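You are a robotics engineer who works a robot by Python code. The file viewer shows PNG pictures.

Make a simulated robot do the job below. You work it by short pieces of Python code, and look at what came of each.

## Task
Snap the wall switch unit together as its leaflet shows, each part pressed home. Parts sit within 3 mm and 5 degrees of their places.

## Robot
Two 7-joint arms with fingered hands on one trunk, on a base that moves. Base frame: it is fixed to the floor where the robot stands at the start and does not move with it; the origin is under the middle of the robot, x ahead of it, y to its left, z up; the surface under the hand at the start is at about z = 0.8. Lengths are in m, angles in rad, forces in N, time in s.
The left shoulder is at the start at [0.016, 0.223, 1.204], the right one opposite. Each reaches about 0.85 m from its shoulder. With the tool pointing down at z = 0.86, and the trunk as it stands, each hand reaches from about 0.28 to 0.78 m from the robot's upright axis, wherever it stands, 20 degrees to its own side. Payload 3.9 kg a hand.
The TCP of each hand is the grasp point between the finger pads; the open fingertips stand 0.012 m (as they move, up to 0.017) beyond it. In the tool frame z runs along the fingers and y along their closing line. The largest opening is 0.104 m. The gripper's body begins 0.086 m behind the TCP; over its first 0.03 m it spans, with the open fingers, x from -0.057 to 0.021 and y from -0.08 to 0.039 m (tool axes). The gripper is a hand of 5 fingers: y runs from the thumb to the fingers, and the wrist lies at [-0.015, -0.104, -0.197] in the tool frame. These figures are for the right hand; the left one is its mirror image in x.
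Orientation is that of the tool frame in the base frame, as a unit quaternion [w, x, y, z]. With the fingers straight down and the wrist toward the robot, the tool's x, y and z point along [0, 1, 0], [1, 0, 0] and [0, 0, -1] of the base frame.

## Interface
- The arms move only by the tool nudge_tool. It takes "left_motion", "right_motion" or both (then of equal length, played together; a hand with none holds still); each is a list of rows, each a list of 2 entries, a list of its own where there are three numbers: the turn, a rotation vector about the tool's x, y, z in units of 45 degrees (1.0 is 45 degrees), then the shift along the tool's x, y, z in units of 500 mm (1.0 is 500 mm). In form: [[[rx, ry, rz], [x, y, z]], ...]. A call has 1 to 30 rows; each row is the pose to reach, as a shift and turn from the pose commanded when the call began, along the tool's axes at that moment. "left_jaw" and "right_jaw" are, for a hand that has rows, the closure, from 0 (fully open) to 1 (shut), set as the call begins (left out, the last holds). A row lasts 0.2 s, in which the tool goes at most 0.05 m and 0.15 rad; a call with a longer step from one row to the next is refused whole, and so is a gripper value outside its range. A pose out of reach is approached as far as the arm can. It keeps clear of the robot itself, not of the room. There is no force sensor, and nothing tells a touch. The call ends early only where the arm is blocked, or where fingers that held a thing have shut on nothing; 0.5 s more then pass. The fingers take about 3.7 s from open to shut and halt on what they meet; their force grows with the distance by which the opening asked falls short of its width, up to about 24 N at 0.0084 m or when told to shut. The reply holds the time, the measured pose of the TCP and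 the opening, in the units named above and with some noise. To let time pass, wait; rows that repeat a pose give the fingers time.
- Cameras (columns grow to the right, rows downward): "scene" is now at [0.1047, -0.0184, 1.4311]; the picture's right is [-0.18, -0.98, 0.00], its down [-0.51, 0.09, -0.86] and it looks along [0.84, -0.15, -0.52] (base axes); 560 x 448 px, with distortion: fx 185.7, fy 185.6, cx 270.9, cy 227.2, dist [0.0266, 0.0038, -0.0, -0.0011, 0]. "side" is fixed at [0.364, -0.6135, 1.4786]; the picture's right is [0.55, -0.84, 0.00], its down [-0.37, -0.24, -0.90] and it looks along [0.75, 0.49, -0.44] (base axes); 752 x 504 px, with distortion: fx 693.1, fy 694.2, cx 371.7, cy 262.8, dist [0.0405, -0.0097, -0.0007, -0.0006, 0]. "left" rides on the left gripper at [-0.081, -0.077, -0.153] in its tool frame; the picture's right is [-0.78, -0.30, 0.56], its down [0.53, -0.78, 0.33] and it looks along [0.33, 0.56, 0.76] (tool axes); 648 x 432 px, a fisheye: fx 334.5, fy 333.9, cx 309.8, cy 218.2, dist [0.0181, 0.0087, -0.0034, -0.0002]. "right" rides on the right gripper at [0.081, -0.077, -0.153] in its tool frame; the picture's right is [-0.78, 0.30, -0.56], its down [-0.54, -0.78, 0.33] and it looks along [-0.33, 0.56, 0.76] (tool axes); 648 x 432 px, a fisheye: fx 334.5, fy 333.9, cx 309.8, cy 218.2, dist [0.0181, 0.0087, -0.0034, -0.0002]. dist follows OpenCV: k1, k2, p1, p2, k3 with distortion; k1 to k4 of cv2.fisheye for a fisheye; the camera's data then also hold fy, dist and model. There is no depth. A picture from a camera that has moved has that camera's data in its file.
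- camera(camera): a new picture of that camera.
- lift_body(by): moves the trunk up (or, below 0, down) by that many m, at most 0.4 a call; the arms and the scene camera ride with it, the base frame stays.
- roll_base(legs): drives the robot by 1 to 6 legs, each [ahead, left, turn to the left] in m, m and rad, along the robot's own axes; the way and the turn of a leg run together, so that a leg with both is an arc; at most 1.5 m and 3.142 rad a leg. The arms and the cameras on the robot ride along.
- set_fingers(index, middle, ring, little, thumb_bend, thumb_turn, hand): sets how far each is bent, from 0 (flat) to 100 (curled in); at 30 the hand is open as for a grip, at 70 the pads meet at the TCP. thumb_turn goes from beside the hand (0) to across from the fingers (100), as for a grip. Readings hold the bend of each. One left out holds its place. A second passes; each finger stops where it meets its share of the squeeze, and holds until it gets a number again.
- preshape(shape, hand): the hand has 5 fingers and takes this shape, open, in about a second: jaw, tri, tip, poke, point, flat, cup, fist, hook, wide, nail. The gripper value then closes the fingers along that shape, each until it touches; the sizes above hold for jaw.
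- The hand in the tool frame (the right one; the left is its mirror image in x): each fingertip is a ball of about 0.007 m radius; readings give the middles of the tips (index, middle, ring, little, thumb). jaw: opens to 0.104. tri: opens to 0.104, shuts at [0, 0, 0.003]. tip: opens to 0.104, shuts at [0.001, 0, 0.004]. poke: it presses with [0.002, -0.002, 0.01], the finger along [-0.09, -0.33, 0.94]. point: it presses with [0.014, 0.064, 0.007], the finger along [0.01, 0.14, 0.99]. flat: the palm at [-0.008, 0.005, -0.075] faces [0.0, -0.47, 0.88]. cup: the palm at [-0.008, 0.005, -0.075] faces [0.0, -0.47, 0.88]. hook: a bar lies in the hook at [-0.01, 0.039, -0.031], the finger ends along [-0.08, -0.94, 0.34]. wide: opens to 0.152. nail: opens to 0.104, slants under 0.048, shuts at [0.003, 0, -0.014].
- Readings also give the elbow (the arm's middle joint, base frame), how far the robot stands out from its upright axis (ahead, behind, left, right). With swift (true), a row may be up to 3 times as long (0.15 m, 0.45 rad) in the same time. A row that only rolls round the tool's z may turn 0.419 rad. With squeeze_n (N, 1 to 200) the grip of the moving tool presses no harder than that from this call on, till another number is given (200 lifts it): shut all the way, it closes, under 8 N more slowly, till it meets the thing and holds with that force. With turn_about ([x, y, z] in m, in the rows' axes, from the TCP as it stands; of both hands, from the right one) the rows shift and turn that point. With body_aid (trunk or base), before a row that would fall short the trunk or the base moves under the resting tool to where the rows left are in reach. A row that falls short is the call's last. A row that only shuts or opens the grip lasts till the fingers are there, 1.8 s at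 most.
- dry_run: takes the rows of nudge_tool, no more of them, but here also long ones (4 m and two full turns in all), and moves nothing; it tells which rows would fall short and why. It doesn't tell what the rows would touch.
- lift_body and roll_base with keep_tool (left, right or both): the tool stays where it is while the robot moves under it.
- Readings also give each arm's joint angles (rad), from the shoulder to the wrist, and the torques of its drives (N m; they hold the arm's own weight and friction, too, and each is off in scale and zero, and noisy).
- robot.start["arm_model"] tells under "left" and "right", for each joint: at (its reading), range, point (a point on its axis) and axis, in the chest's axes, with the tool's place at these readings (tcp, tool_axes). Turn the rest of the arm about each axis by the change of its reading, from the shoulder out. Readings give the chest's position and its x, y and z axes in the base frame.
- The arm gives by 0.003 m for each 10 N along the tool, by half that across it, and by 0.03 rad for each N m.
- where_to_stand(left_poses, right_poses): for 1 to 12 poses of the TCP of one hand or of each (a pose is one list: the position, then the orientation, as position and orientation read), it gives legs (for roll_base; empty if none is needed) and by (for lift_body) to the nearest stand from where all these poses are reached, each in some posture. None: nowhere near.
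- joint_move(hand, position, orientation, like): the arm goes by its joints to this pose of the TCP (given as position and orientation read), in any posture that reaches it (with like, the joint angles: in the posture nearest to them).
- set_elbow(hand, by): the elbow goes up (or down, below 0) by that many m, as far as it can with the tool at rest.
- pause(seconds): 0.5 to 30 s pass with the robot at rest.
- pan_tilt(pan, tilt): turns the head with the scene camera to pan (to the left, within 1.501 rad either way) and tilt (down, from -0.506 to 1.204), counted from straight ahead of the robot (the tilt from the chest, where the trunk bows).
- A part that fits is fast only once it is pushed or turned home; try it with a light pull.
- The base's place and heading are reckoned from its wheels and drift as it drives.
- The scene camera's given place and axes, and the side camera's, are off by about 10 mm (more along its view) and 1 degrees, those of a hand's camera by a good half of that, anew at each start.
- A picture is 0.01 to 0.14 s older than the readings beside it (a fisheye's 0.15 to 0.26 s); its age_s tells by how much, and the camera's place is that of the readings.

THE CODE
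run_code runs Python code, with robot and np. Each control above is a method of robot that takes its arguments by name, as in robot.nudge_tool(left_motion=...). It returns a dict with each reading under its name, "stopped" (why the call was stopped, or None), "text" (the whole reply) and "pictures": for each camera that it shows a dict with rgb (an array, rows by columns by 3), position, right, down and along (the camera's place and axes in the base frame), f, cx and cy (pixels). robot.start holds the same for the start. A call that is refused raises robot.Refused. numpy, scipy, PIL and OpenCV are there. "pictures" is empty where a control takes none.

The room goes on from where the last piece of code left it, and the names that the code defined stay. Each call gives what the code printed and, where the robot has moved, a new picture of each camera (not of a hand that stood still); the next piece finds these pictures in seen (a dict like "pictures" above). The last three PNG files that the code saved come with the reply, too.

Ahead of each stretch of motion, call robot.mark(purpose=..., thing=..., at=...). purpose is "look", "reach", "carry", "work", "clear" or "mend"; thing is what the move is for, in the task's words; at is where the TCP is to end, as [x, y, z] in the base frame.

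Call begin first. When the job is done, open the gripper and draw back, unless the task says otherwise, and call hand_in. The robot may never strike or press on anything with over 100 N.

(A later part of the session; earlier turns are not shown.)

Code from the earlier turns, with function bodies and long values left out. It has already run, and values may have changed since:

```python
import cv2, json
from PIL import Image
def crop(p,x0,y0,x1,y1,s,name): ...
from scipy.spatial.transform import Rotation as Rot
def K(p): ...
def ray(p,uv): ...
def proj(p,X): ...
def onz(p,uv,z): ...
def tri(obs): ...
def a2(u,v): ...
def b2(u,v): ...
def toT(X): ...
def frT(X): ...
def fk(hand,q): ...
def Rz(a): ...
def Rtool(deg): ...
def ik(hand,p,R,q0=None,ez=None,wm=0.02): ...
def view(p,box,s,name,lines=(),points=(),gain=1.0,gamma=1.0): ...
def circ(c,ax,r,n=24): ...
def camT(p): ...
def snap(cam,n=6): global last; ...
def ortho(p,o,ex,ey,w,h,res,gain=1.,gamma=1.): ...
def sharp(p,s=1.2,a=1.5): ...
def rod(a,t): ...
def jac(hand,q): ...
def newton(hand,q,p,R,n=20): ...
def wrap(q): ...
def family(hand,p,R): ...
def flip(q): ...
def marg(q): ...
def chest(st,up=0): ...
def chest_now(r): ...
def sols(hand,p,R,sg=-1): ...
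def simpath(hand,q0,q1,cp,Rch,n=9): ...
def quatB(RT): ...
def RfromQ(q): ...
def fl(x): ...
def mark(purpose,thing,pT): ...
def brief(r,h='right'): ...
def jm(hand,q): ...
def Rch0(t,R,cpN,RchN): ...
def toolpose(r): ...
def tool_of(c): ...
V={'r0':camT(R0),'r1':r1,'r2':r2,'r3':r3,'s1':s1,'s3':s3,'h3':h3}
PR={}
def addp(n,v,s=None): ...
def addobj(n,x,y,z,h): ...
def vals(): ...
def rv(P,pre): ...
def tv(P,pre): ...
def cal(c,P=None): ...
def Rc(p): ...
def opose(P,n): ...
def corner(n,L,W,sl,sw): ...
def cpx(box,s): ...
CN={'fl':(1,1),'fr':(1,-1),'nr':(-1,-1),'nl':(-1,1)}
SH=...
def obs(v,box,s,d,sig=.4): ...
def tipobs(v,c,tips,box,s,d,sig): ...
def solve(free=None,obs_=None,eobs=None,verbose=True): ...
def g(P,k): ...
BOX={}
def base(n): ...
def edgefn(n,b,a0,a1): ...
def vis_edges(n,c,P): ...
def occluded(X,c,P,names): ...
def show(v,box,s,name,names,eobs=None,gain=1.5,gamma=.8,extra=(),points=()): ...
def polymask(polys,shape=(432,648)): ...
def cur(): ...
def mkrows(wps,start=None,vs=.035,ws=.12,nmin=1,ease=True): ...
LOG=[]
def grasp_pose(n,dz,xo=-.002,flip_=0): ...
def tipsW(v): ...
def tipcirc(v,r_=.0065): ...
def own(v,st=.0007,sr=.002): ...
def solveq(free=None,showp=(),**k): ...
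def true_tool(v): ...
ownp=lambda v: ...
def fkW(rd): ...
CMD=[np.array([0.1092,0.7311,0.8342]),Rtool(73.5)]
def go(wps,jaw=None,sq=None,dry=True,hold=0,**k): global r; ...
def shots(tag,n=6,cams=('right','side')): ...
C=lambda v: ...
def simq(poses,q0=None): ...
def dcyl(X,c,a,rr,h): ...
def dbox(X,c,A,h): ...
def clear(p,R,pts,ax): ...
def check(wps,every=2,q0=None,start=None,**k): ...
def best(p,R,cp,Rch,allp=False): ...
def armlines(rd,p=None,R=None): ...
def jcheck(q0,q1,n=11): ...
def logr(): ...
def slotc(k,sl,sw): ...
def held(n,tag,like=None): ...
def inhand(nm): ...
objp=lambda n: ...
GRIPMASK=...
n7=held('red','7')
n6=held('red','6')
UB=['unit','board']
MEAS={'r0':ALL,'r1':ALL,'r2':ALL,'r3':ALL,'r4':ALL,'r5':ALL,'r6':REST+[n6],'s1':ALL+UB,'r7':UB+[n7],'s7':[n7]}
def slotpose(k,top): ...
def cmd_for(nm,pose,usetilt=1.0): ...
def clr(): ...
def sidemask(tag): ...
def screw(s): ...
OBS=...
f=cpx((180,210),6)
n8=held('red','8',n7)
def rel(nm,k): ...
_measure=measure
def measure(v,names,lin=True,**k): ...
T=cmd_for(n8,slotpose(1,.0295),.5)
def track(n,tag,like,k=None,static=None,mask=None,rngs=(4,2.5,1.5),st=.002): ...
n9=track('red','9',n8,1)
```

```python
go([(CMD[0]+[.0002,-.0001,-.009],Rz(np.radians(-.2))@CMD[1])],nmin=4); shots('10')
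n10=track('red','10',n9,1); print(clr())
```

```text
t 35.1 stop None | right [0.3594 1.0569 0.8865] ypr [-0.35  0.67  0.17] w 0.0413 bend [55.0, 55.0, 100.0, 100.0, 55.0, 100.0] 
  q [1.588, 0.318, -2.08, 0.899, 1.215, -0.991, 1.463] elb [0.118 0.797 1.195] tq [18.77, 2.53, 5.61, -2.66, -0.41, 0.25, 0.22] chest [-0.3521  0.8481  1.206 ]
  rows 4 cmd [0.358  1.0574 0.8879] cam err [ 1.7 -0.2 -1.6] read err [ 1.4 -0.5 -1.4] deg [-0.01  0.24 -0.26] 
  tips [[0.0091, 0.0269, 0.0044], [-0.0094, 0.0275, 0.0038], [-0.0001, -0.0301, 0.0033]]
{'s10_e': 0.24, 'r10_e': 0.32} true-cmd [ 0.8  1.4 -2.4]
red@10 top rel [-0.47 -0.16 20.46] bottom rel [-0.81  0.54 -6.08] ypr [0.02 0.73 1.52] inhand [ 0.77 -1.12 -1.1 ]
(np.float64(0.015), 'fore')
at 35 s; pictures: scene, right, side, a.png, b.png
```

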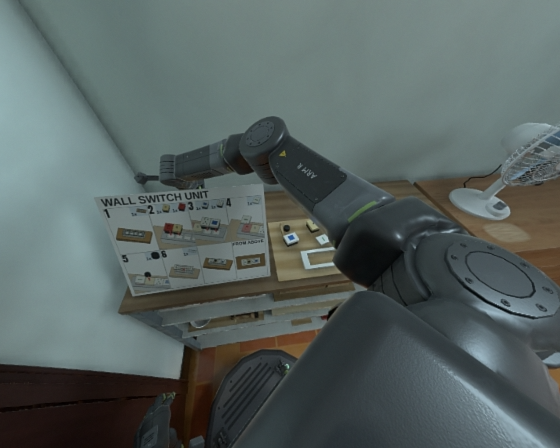

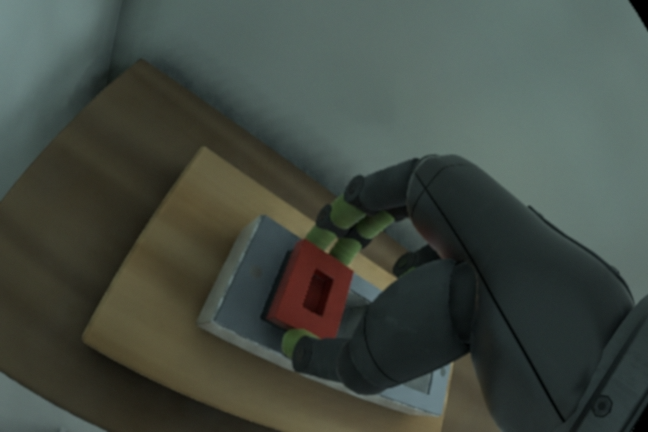

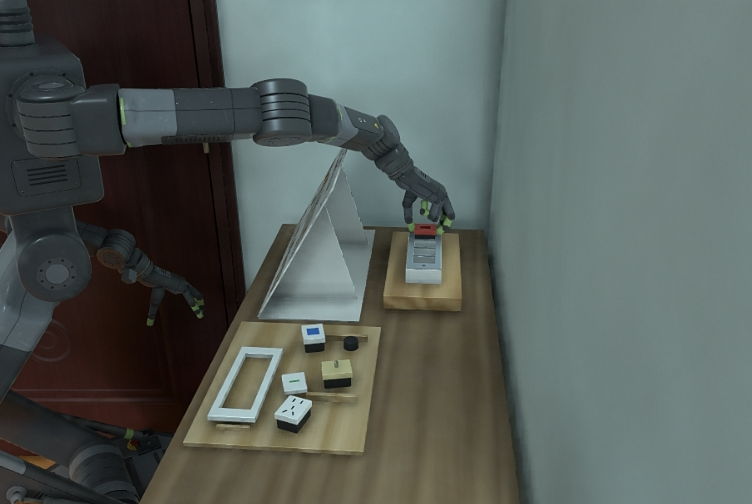

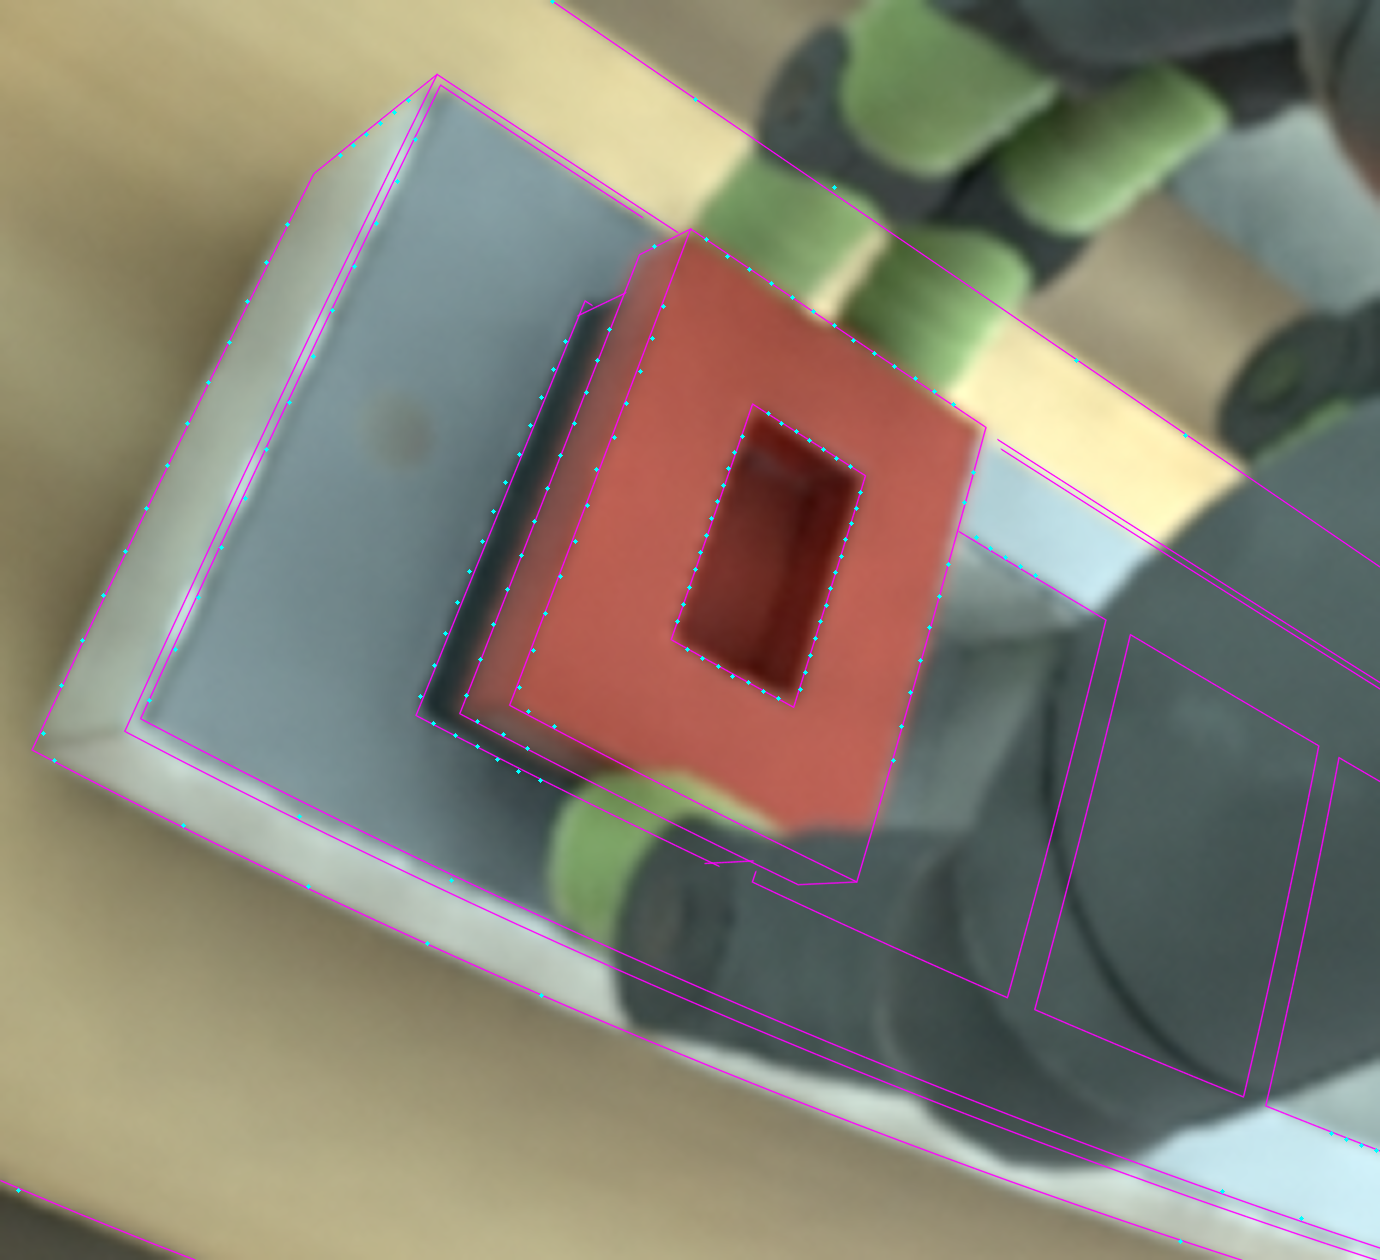

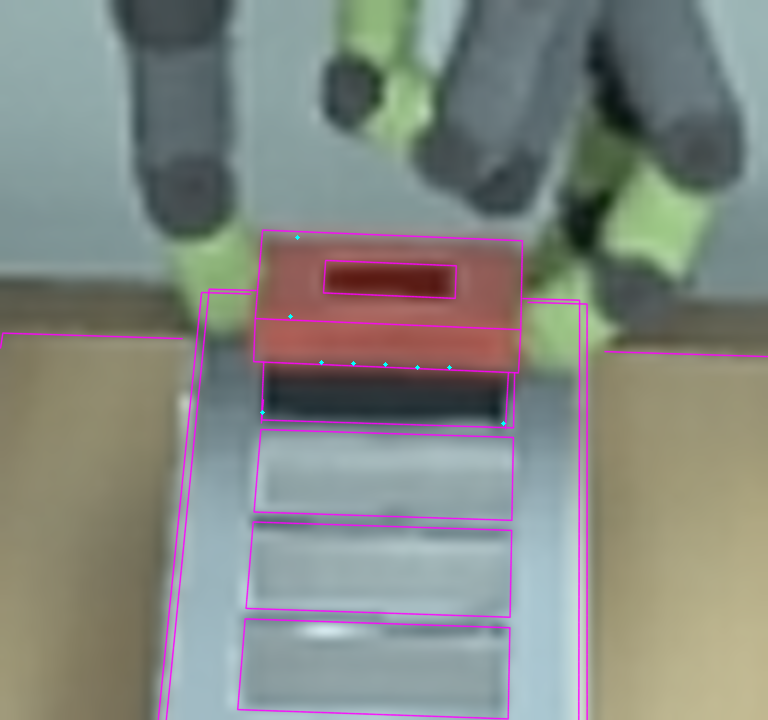

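```python
def force(rd,ref):
    t,R,pts,ax=fkW(rd); J=np.cross(ax,t-pts)
    refs=ref if isinstance(ref,list) else [ref]
    d=np.array(rd['right_joint torques'])-np.mean([x['right_joint torques'] for x in refs],0); w=1/np.array([.5,.4,.3,.3,.1,.1,.07])
    return (-np.linalg.lstsq(J*w[:,None],d*w,rcond=None)[0]).round(1)
mark('work','red switch module',CMD[0]-[0,0,.008])
ref=LOG[-3:]
go([(CMD[0]+[.0003,0,-.008],CMD[1])],nmin=4); shots('11')
n11=track('red','11',n10,1); print(clr(),force(LOG[-1],ref))
```

```text
t 36.4 stop None | right [0.3597 1.0559 0.8802] ypr [-0.23  0.53  0.25] w 0.0405 bend [54.0, 54.0, 100.0, 100.0, 55.0, 100.0] 
  q [1.576, 0.314, -2.082, 0.899, 1.199, -0.986, 1.478] elb [0.117 0.798 1.191] tq [16.66, 1.71, 5.27, -1.44, 0.17, 0.25, 0.12] chest [-0.3519  0.8481  1.206 ]
  rows 4 cmd [0.3583 1.0574 0.8799] cam err [ 0.3  0.3 -1.4] read err [ 1.4 -1.5  0.3] deg [-0.07  0.14 -0.37] 
  tips [[0.0074, 0.0269, 0.0038], [-0.0083, 0.0282, 0.004], [-0.0001, -0.0301, 0.0033]]
{'s11_e': 1.22, 'r11_e': 0.33} true-cmd [-0.4  1.3 -1. ]
red@11 top rel [-0.12 -0.84 12.7 ] bottom rel [  0.06  -0.49 -13.85] ypr [ 0.47 -0.38  0.76] inhand [0.2  0.06 0.08]
(np.float64(0.012), 'fore') [ 2.4 -0.2  3.2]
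at 36 s; pictures: scene, right, side, a.png, b.png
```

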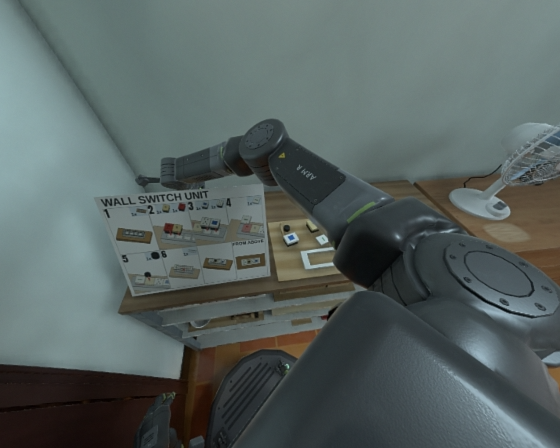

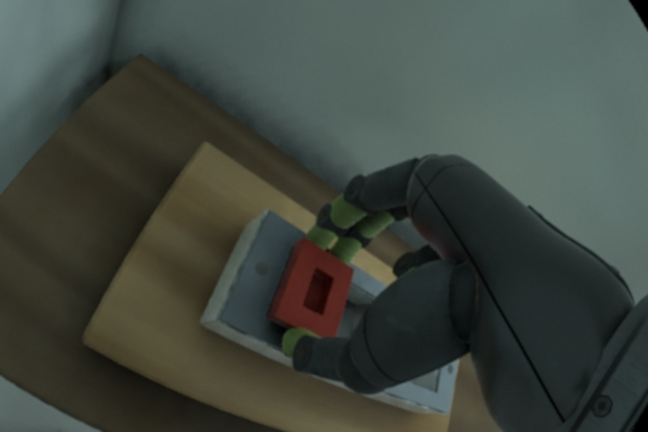

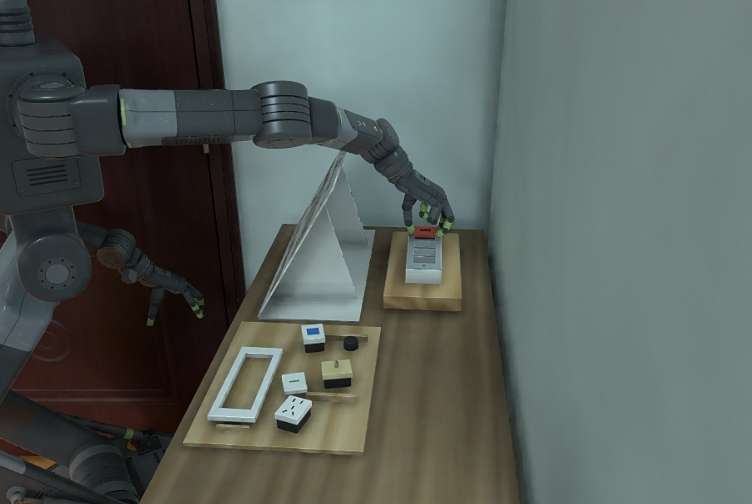

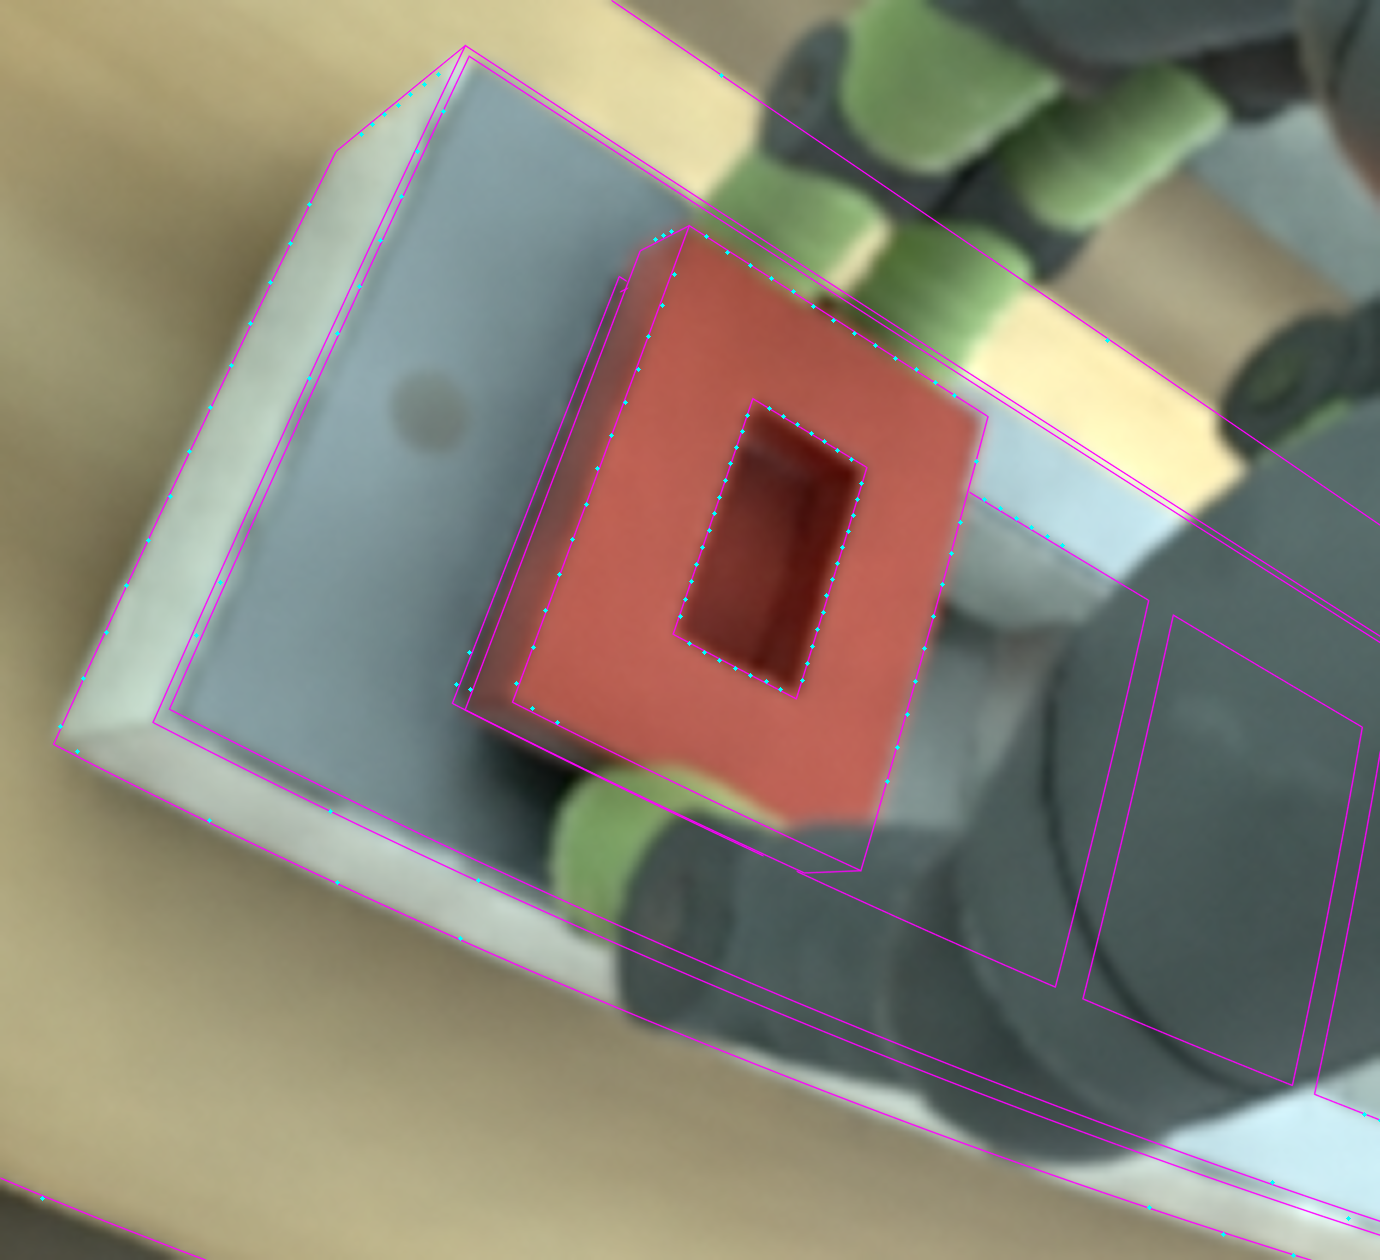

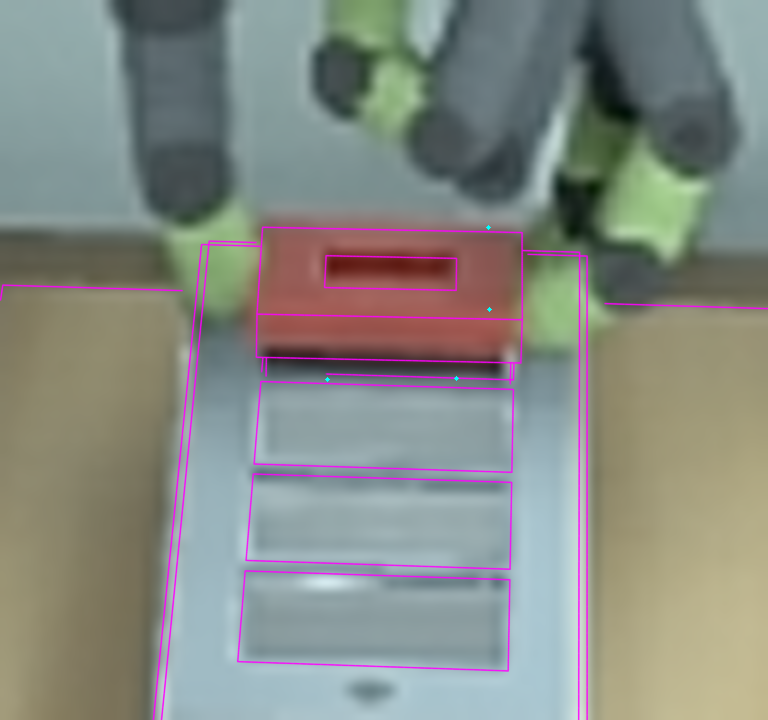

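```python
def leafdiff(v):
    a=V['s1']['rgb'][235:322,255:378].mean(2); b=V[v]['rgb'][235:322,255:378].mean(2)
    M=np.eye(2,3,dtype=np.float32); cc,M=cv2.findTransformECC(a[:78].astype(np.float32),b[:78].astype(np.float32),M,cv2.MOTION_TRANSLATION); return round(cc,3),M[:,2].round(2)
print(leafdiff('s11'))
go([tuple(CMD)],jaw=.46)
PP=slotpose(1,0)[0]
go([([PP[0],PP[1]-.0015,PP[2]+.031],CMD[1])],nmin=2)
go([tuple(CMD)],jaw=.80); shots('12')
def seat(n,tag,k,top=.012,static=None,rngs=(5,3,1.5),mask=None,fixtilt=False):
    v='r'+tag; static=static or UB; sidemask(tag); V[v]['mask']=automask(v) if mask is None else mask
    for i in range(3): PR[f'o{v}_t{i}'][2]=.002
    nm=f'{n}@{tag}'; p,R=slotpose(k,top); addobj(nm,*p,np.degrees(vals()['unit_h'])-90); addp(nm+'_p',0,.02); addp(nm+'_q',0,.02)
    PR[nm+'_x'][2]=PR[nm+'_y'][2]=.0005
    for rng in rngs:
        E=measure(v,static+[nm],rng=rng)+measure('s'+tag,[nm],occl=static+[nm],rng=min(rng,2)); det,_=solve(objp(nm)+ownp(v),[],E,verbose=False)
    print({a:round(float(np.sqrt((e**2).mean())),2) for a,e in det.items()},'true-cmd',((true_tool(v)[0]-V[v]['rd']['cmd'][0])*1000).round(1)); rel(nm,k)
    show(v,(190,200,420,410),6,'a.png',static+[nm],eobs=E,gain=1.9); u=proj(C('s'+tag),opose(vals(),nm)[0])[0].astype(int)
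    a=show('s'+tag,(u[0]-30,u[1]-25,u[0]+30,u[1]+35),12,None,static+[nm],eobs=E,gain=1.3); b=view(V['s'+tag],(u[0]-30,u[1]-25,u[0]+30,u[1]+35),12,None,gain=1.3,gamma=.8)
    Image.fromarray(np.hstack([a,b])).save('b.png'); return nm
def automask(v):
    c=C(v); p,R=true_tool(v); tp=np.array(V[v]['rd']['right_fingertips']); m=polymask([[(345,335),(365,290),(392,262),(395,240),(405,148),(470,150),(648,290),(648,432),(470,432),(465,362),(380,408),(345,400)]]).astype(np.uint8)
    for i,root,w in ((0,(355,185),32),(1,(385,215),30),(4,(365,362),50)):
        u=tuple(np.round(proj(c,p+R@tp[i])[0]).astype(int).tolist()); cv2.line(m,u,root,1,w)
        if i==4: cv2.line(m,(u[0]+3,u[1]+15),root,1,w)
    return m>0
n12=seat('red','12',1,.013)
```

```text
(0.976, array([-0.34,  0.23], dtype=float32))
t 38.0 stop None | right [0.3585 1.0574 0.8775] ypr [-0.35  0.61  0.39] w 0.0582 bend [48.0, 48.0, 96.0, 97.0, 48.0, 100.0] 
  q [1.574, 0.314, -2.08, 0.895, 1.203, -0.986, 1.475] elb [0.117 0.798 1.191] tq [19.2, 2.92, 5.37, -2.54, -0.42, 0.36, 0.14] chest [-0.3522  0.848   1.206 ]
  rows 1 cmd [0.3583 1.0574 0.8799] cam err [-0.6  0.5 -1.9] read err [ 0.2 -0.1 -2.4] deg [ 0.    0.28 -0.25] 
  tips [[0.0092, 0.0359, 0.0048], [-0.0092, 0.0363, 0.0049], [0.0005, -0.0371, 0.0028]]
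t 38.9 stop None | right [0.3585 1.0591 0.896 ] ypr [-0.35  0.61  0.39] w 0.0569 bend [48.0, 48.0, 95.0, 96.0, 48.0, 100.0] 
  q [1.602, 0.323, -2.065, 0.915, 1.21, -1.012, 1.459] elb [0.117 0.795 1.202] tq [19.54, 2.96, 5.57, -2.12, -0.53, 0.37, 0.2] chest [-0.3522  0.848   1.206 ]
  rows 2 cmd [0.3581 1.0583 0.8972] cam err [ 0.2  0.7 -1.4] read err [ 0.4  0.8 -1.2] deg [ 0.04  0.26 -0.37] 
  tips [[0.0092, 0.035, 0.0043], [-0.0092, 0.0363, 0.0049], [-0.0003, -0.036, 0.0028]]
t 40.2 stop None | right [0.3585 1.0591 0.8959] ypr [-0.35  0.61  0.39] w 0.0224 bend [63.0, 63.0, 95.0, 96.0, 61.0, 100.0] 
  q [1.602, 0.323, -2.065, 0.915, 1.21, -1.012, 1.459] elb [0.117 0.795 1.202] tq [19.15, 2.52, 5.44, -2.4, -0.51, 0.38, 0.18] chest [-0.3522  0.848   1.206 ]
  rows 1 cmd [0.3581 1.0583 0.8972] cam err [ 0.2  0.7 -1.6] read err [ 0.4  0.8 -1.3] deg [ 0.05  0.26 -0.36] 
  tips [[0.009, 0.0163, 0.0024], [-0.0093, 0.0168, 0.004], [0.0004, -0.0178, 0.0034]]
{'s12_e': 0.73, 'r12_e': 0.38} true-cmd [-0.6  2.1 -2. ]
red@12 top rel [-0.14 -0.11  9.91] bottom rel [  0.78   0.46 -16.62] ypr [ 0.87 -2.    1.22] inhand [-0.79  0.69 19.07]
at 40 s; pictures: scene, right, side, a.png, b.png
```

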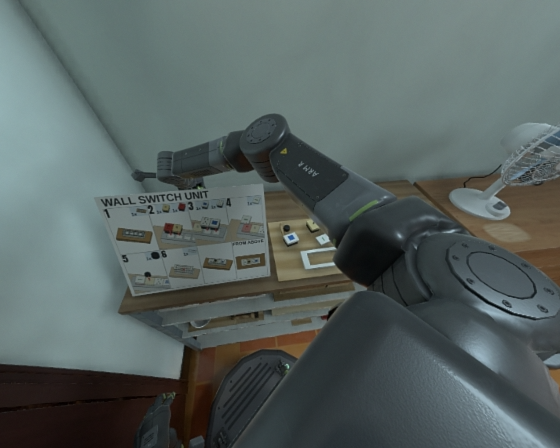

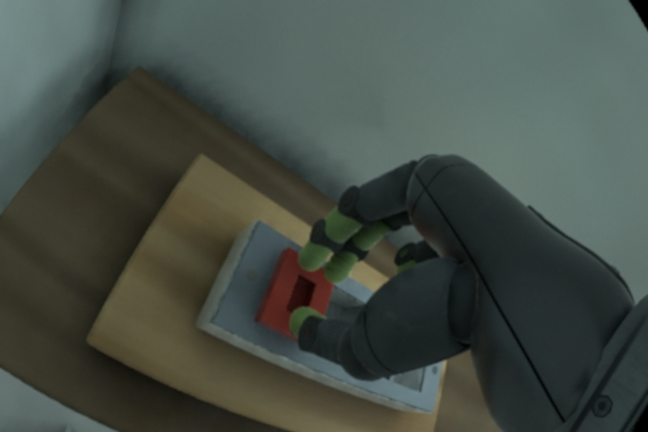

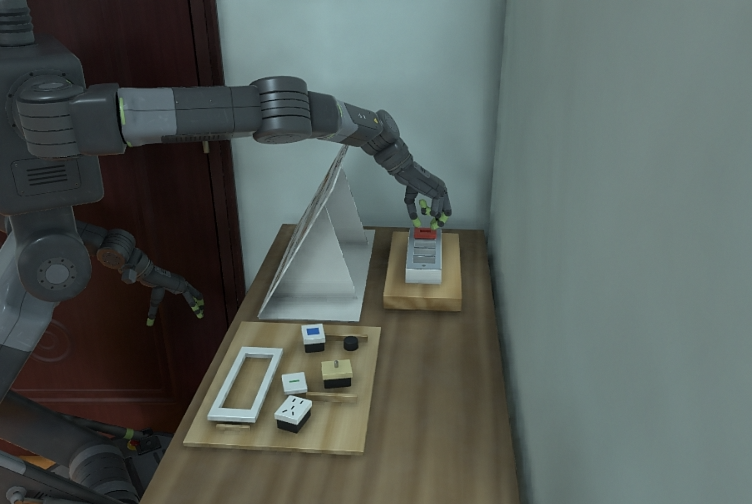

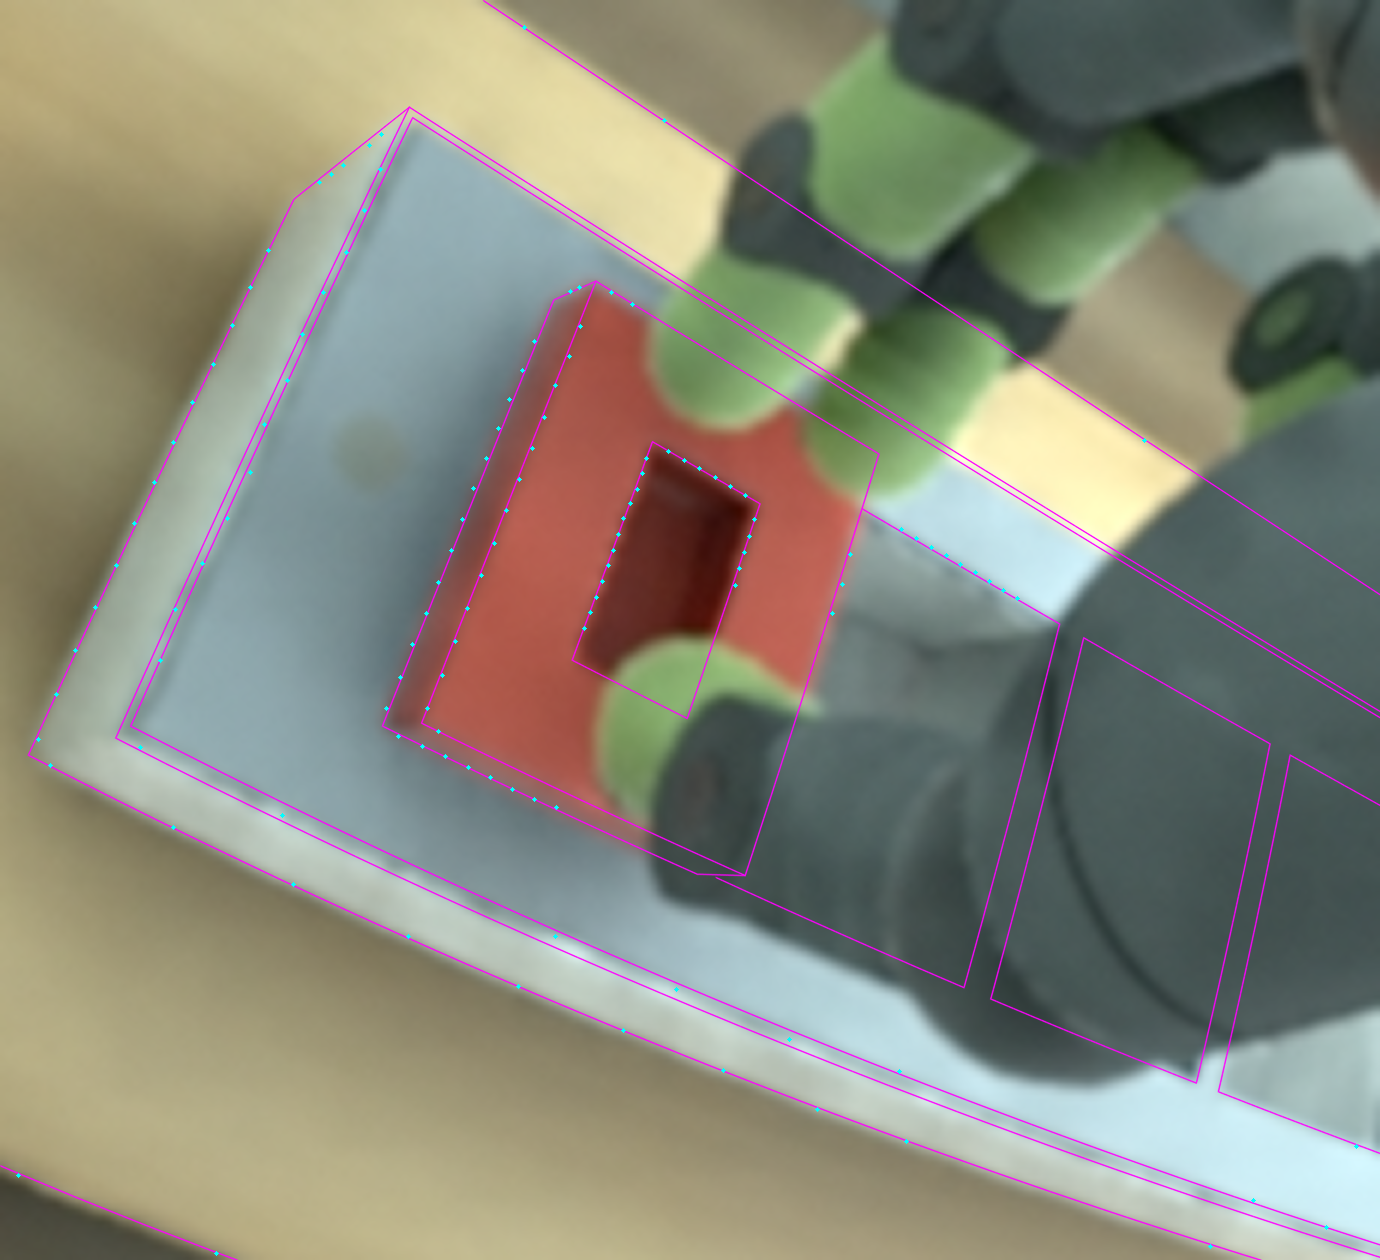

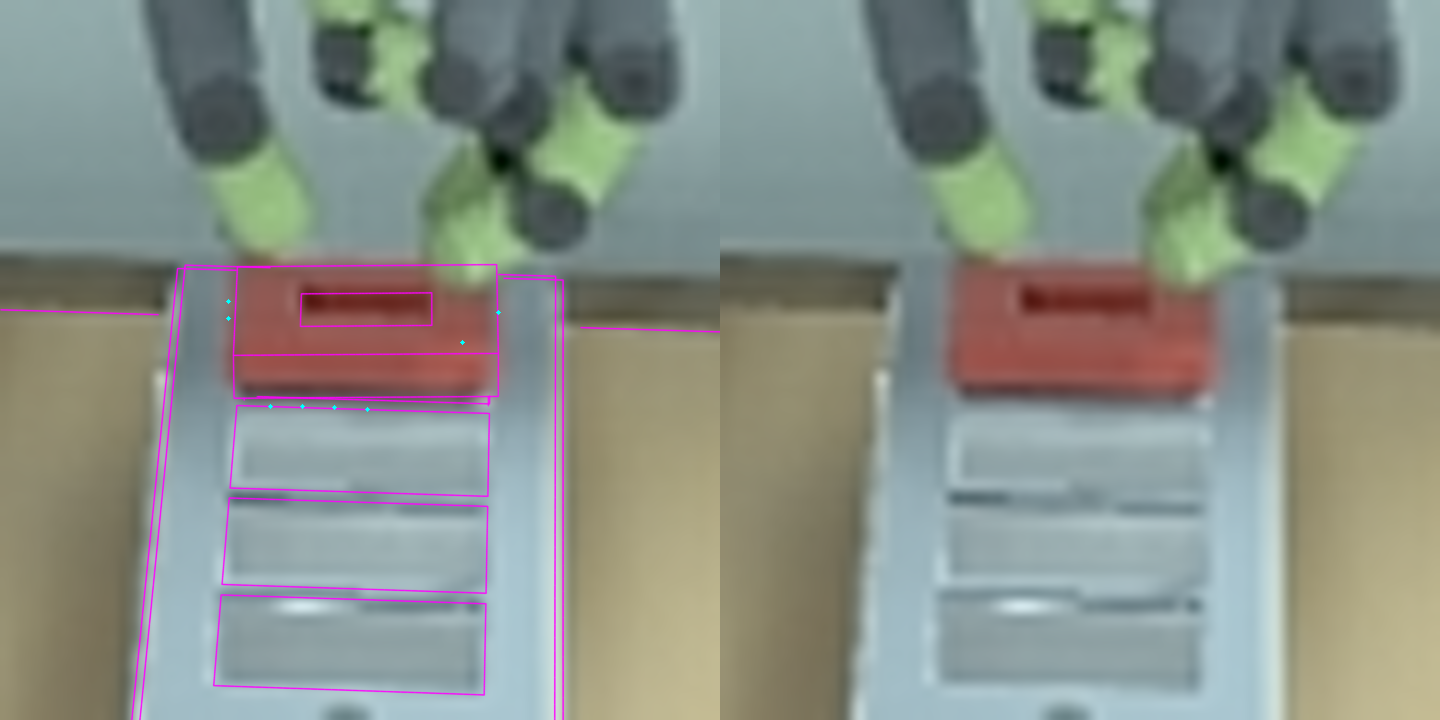

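```python
ref=LOG[-3:]
go([([PP[0]+.0003,PP[1]-.002,.880],CMD[1])],vs=.004); shots('13')
print('F',force(LOG[-1],ref),clr())
n13=seat('red','13',1,.009)
```

```text
t 41.9 stop None | right [0.3594 1.0565 0.8878] ypr [-0.46  0.55  0.61] w 0.0227 bend [62.0, 64.0, 96.0, 97.0, 61.0, 100.0] 
  q [1.578, 0.319, -2.058, 0.894, 1.196, -0.995, 1.461] elb [0.117 0.794 1.194] tq [10.72, 2.99, 2.5, -0.85, 0.23, 0.32, 0.13] chest [-0.3546  0.8462  1.2068]
  rows 6 cmd [0.3584 1.0578 0.88  ] cam err [-0.2 -0.4  7.7] read err [ 1.  -1.2  7.8] deg [ 0.32  0.   -0.33] 
  tips [[0.0089, 0.0171, 0.0033], [-0.01, 0.0154, 0.0032], [-0.0007, -0.0181, 0.0037]]
F [-2.8 -1.3 14.5] (np.float64(0.015), 'fore')
{'r13_e': 0.39, 's13_e': 0.84} true-cmd [-0.   1.   7.1]
red@13 top rel [ 0.17 -0.04  8.58] bottom rel [  0.52   0.56 -17.97] ypr [-0.04 -0.74  1.31] inhand [ 0.79 -0.01 12.41]
at 42 s; pictures: scene, right, side, a.png, b.png
```

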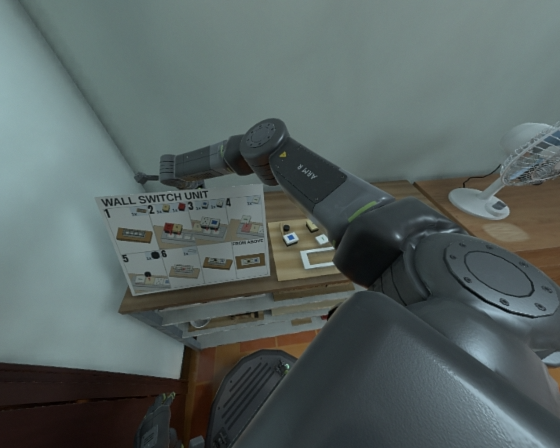

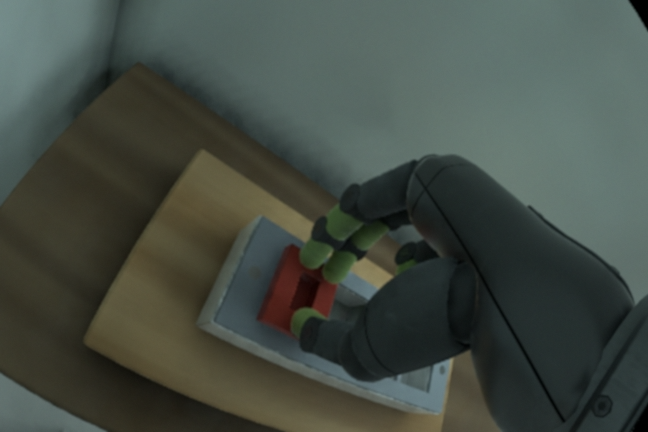

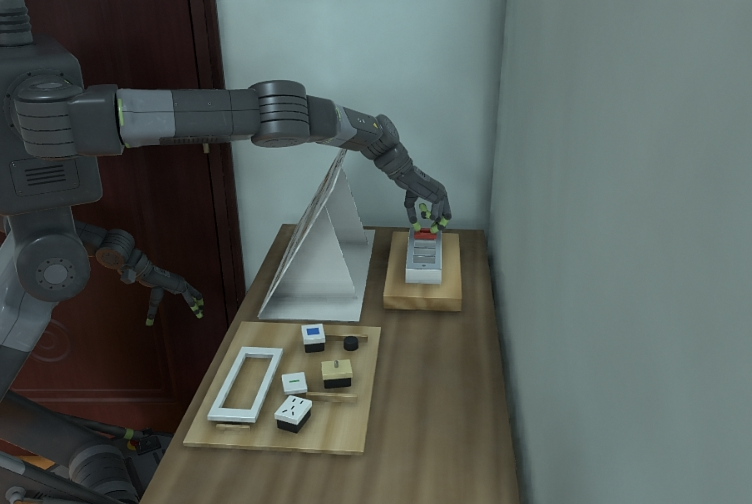

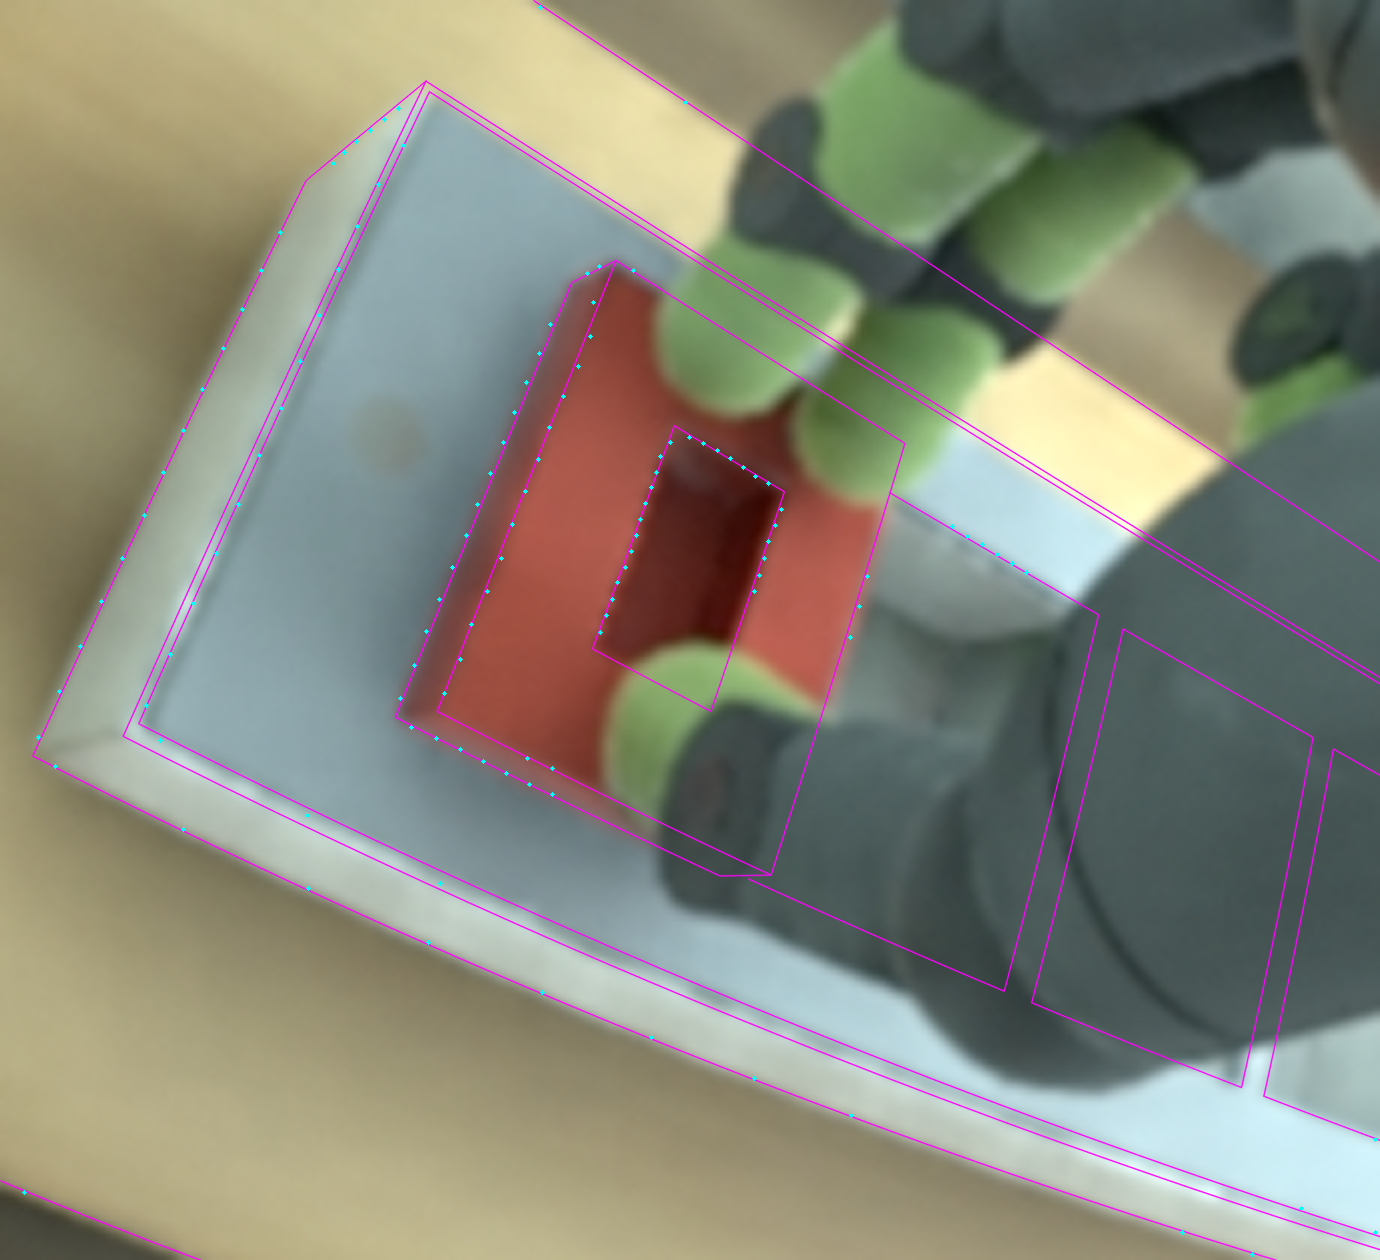

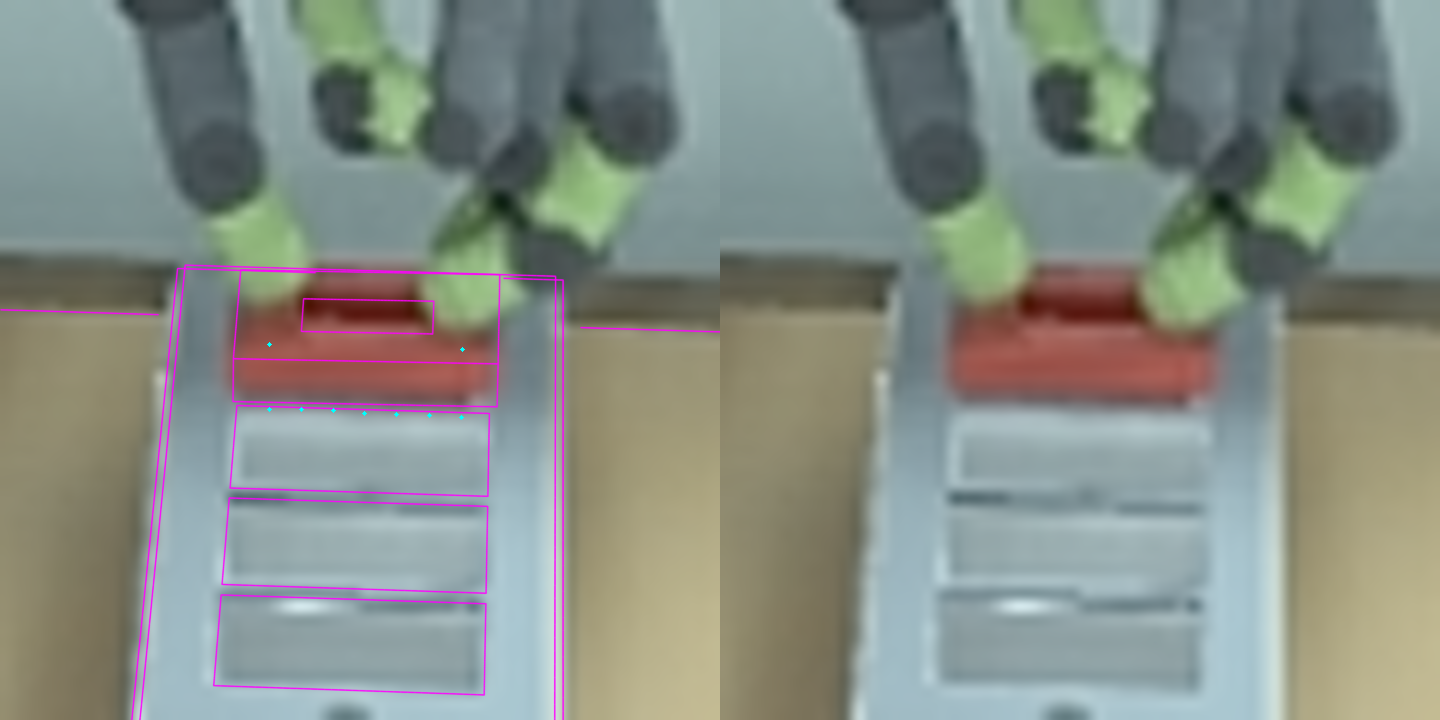

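```python
go([(CMD[0]+[-.0003,0,-.008],CMD[1])],vs=.003); shots('14')
print('F',force(LOG[-1],ref),clr())
n14=seat('red','14',1,.009)
def strip(vs,box,s=12,name='c.png',**k): Image.fromarray(np.hstack([view(V[v],box,s,None,**{'gain':1.3,'gamma':.8,**k}) for v in vs])).save(name)
strip(['s12','s13','s14'],(408,222,444,248),14)
for v in ['s12','s13','s14']: print(v,V[v]['rgb'][233:244,420:431,0].mean(1).round(),V[v]['rgb'][233:244,420:431,1].mean(1).round())
```

```text
t 43.6 stop stopped in row 4 (right hand): the held thing left the tool; the commanded pose is now the measured one | right [0.3607 1.0588 0.8887] ypr [-0.24  0.58  0.97] w 0.0193 bend [58.0, 61.0, 95.0, 96.0, 63.0, 100.0] 
  q [1.578, 0.325, -2.044, 0.894, 1.192, -0.997, 1.456] elb [0.12  0.794 1.194] tq [16.48, 2.69, 4.26, -1.61, -0.26, 0.43, 0.21] chest [-0.3496  0.8475  1.2066]
  rows 4 cmd [0.3581 1.0578 0.872 ] cam err [ 4.5  2.9 17.2] read err [ 2.6  1.  16.7] deg [ 0.69  0.13 -0.36] 
  tips [[0.0108, 0.0218, 0.0049], [-0.0079, 0.0175, 0.0035], [0.002, -0.0218, 0.0041]]
t: 43.6
left_position: [1.3306, 0.5902, 0.5981]
left_orientation: [0.0, 0.896, 0.443, -0.003]
left_width: 0.1037
left_shape: jaw
left_bend: [30.0, 30.0, 30.0, 30.0, 30.0, 97.0]
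left_fingertips: [[-0.0058, 0.0579, 0.0032], [0.0112, 0.0595, 0.004], [0.0282, 0.0594, 0.0], [0.0428, 0.0569, -0.0192], [-0.0005, -0.0592, 0.002]]
left_joint angles: [-0.504, 0.349, -0.398, 1.805, -0.239, -0.593, 0.527]
left_joint torques: [-1.36, 0.02, 0.26, 5.14, -0.1, 0.87, -0.18]
left_elbow: [1.0987, 0.888, 0.9291]
right_position: [1.5592, 0.0236, 0.8887]
right_orientation: [-0.007, 0.971, 0.24, 0.007]
right_width: 0.0193
right_shape: tri
right_bend: [58.0, 61.0, 95.0, 96.0, 63.0, 100.0]
right_fingertips: [[0.0108, 0.0218, 0.0049], [-0.0079, 0.0175, 0.0035], [-0.0247, -0.0069, -0.0543], [-0.0362, -0.0084, -0.0614], [0.002, -0.0218, 0.0041]]
right_joint angles: [1.578, 0.325, -2.044, 0.894, 1.192, -0.997, 1.456]
right_joint torques: [16.48, 2.69, 4.26, -1.61, -0.26, 0.43, 0.21]
right_elbow: [1.2125, 0.112, 1.1945]
right joints allow a turn about the tool's z of: [0.524, -1.396]
trunk travel left (down, up): [-0.32, 0.071]
robot x, y, heading: [1.0599, 0.541, -0.476]
stands out: [0.732, 0.355, 0.399, 0.389]
chest position: [1.0392, 0.5516, 1.2066]
chest axes: [[0.8884, -0.4586, -0.0204], [0.4587, 0.8886, 0.0002], [0.0181, -0.0095, 0.9998]]
head pan, tilt: [-0.747, 0.85]
stopped in row 4 (right hand): the held thing left the tool; the commanded pose is now the measured one
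F [-1.2 -0.9  5.3] (np.float64(0.015), 'fore')
{'s14_e': 0.4, 'r14_e': 0.46} true-cmd [ 2.4  1.7 16.1]
red@14 top rel [-0.8  -0.48  7.98] bottom rel [ -0.75  -0.15 -18.57] ypr [-0.44 -0.1   0.73] inhand [-0.43 -3.01 13.98]
s12 [101. 103. 104. 102.  99.  66.  68.  93. 107. 114. 103.] [ 54.  53.  49.  47.  52.  40.  66. 106. 124. 132. 120.]
s13 [105. 107. 108. 106. 106.  87.  72. 101. 119. 113. 102.] [ 59.  56.  52.  48.  52.  51.  62. 110. 136. 131. 118.]
s14 [110. 114. 111. 107. 106.  87.  73. 102. 120. 114. 102.] [ 61.  60.  53.  48.  52.  52.  63. 111. 137. 131. 119.]
at 44 s; pictures: scene, right, side, a.png, b.png, c.png
```

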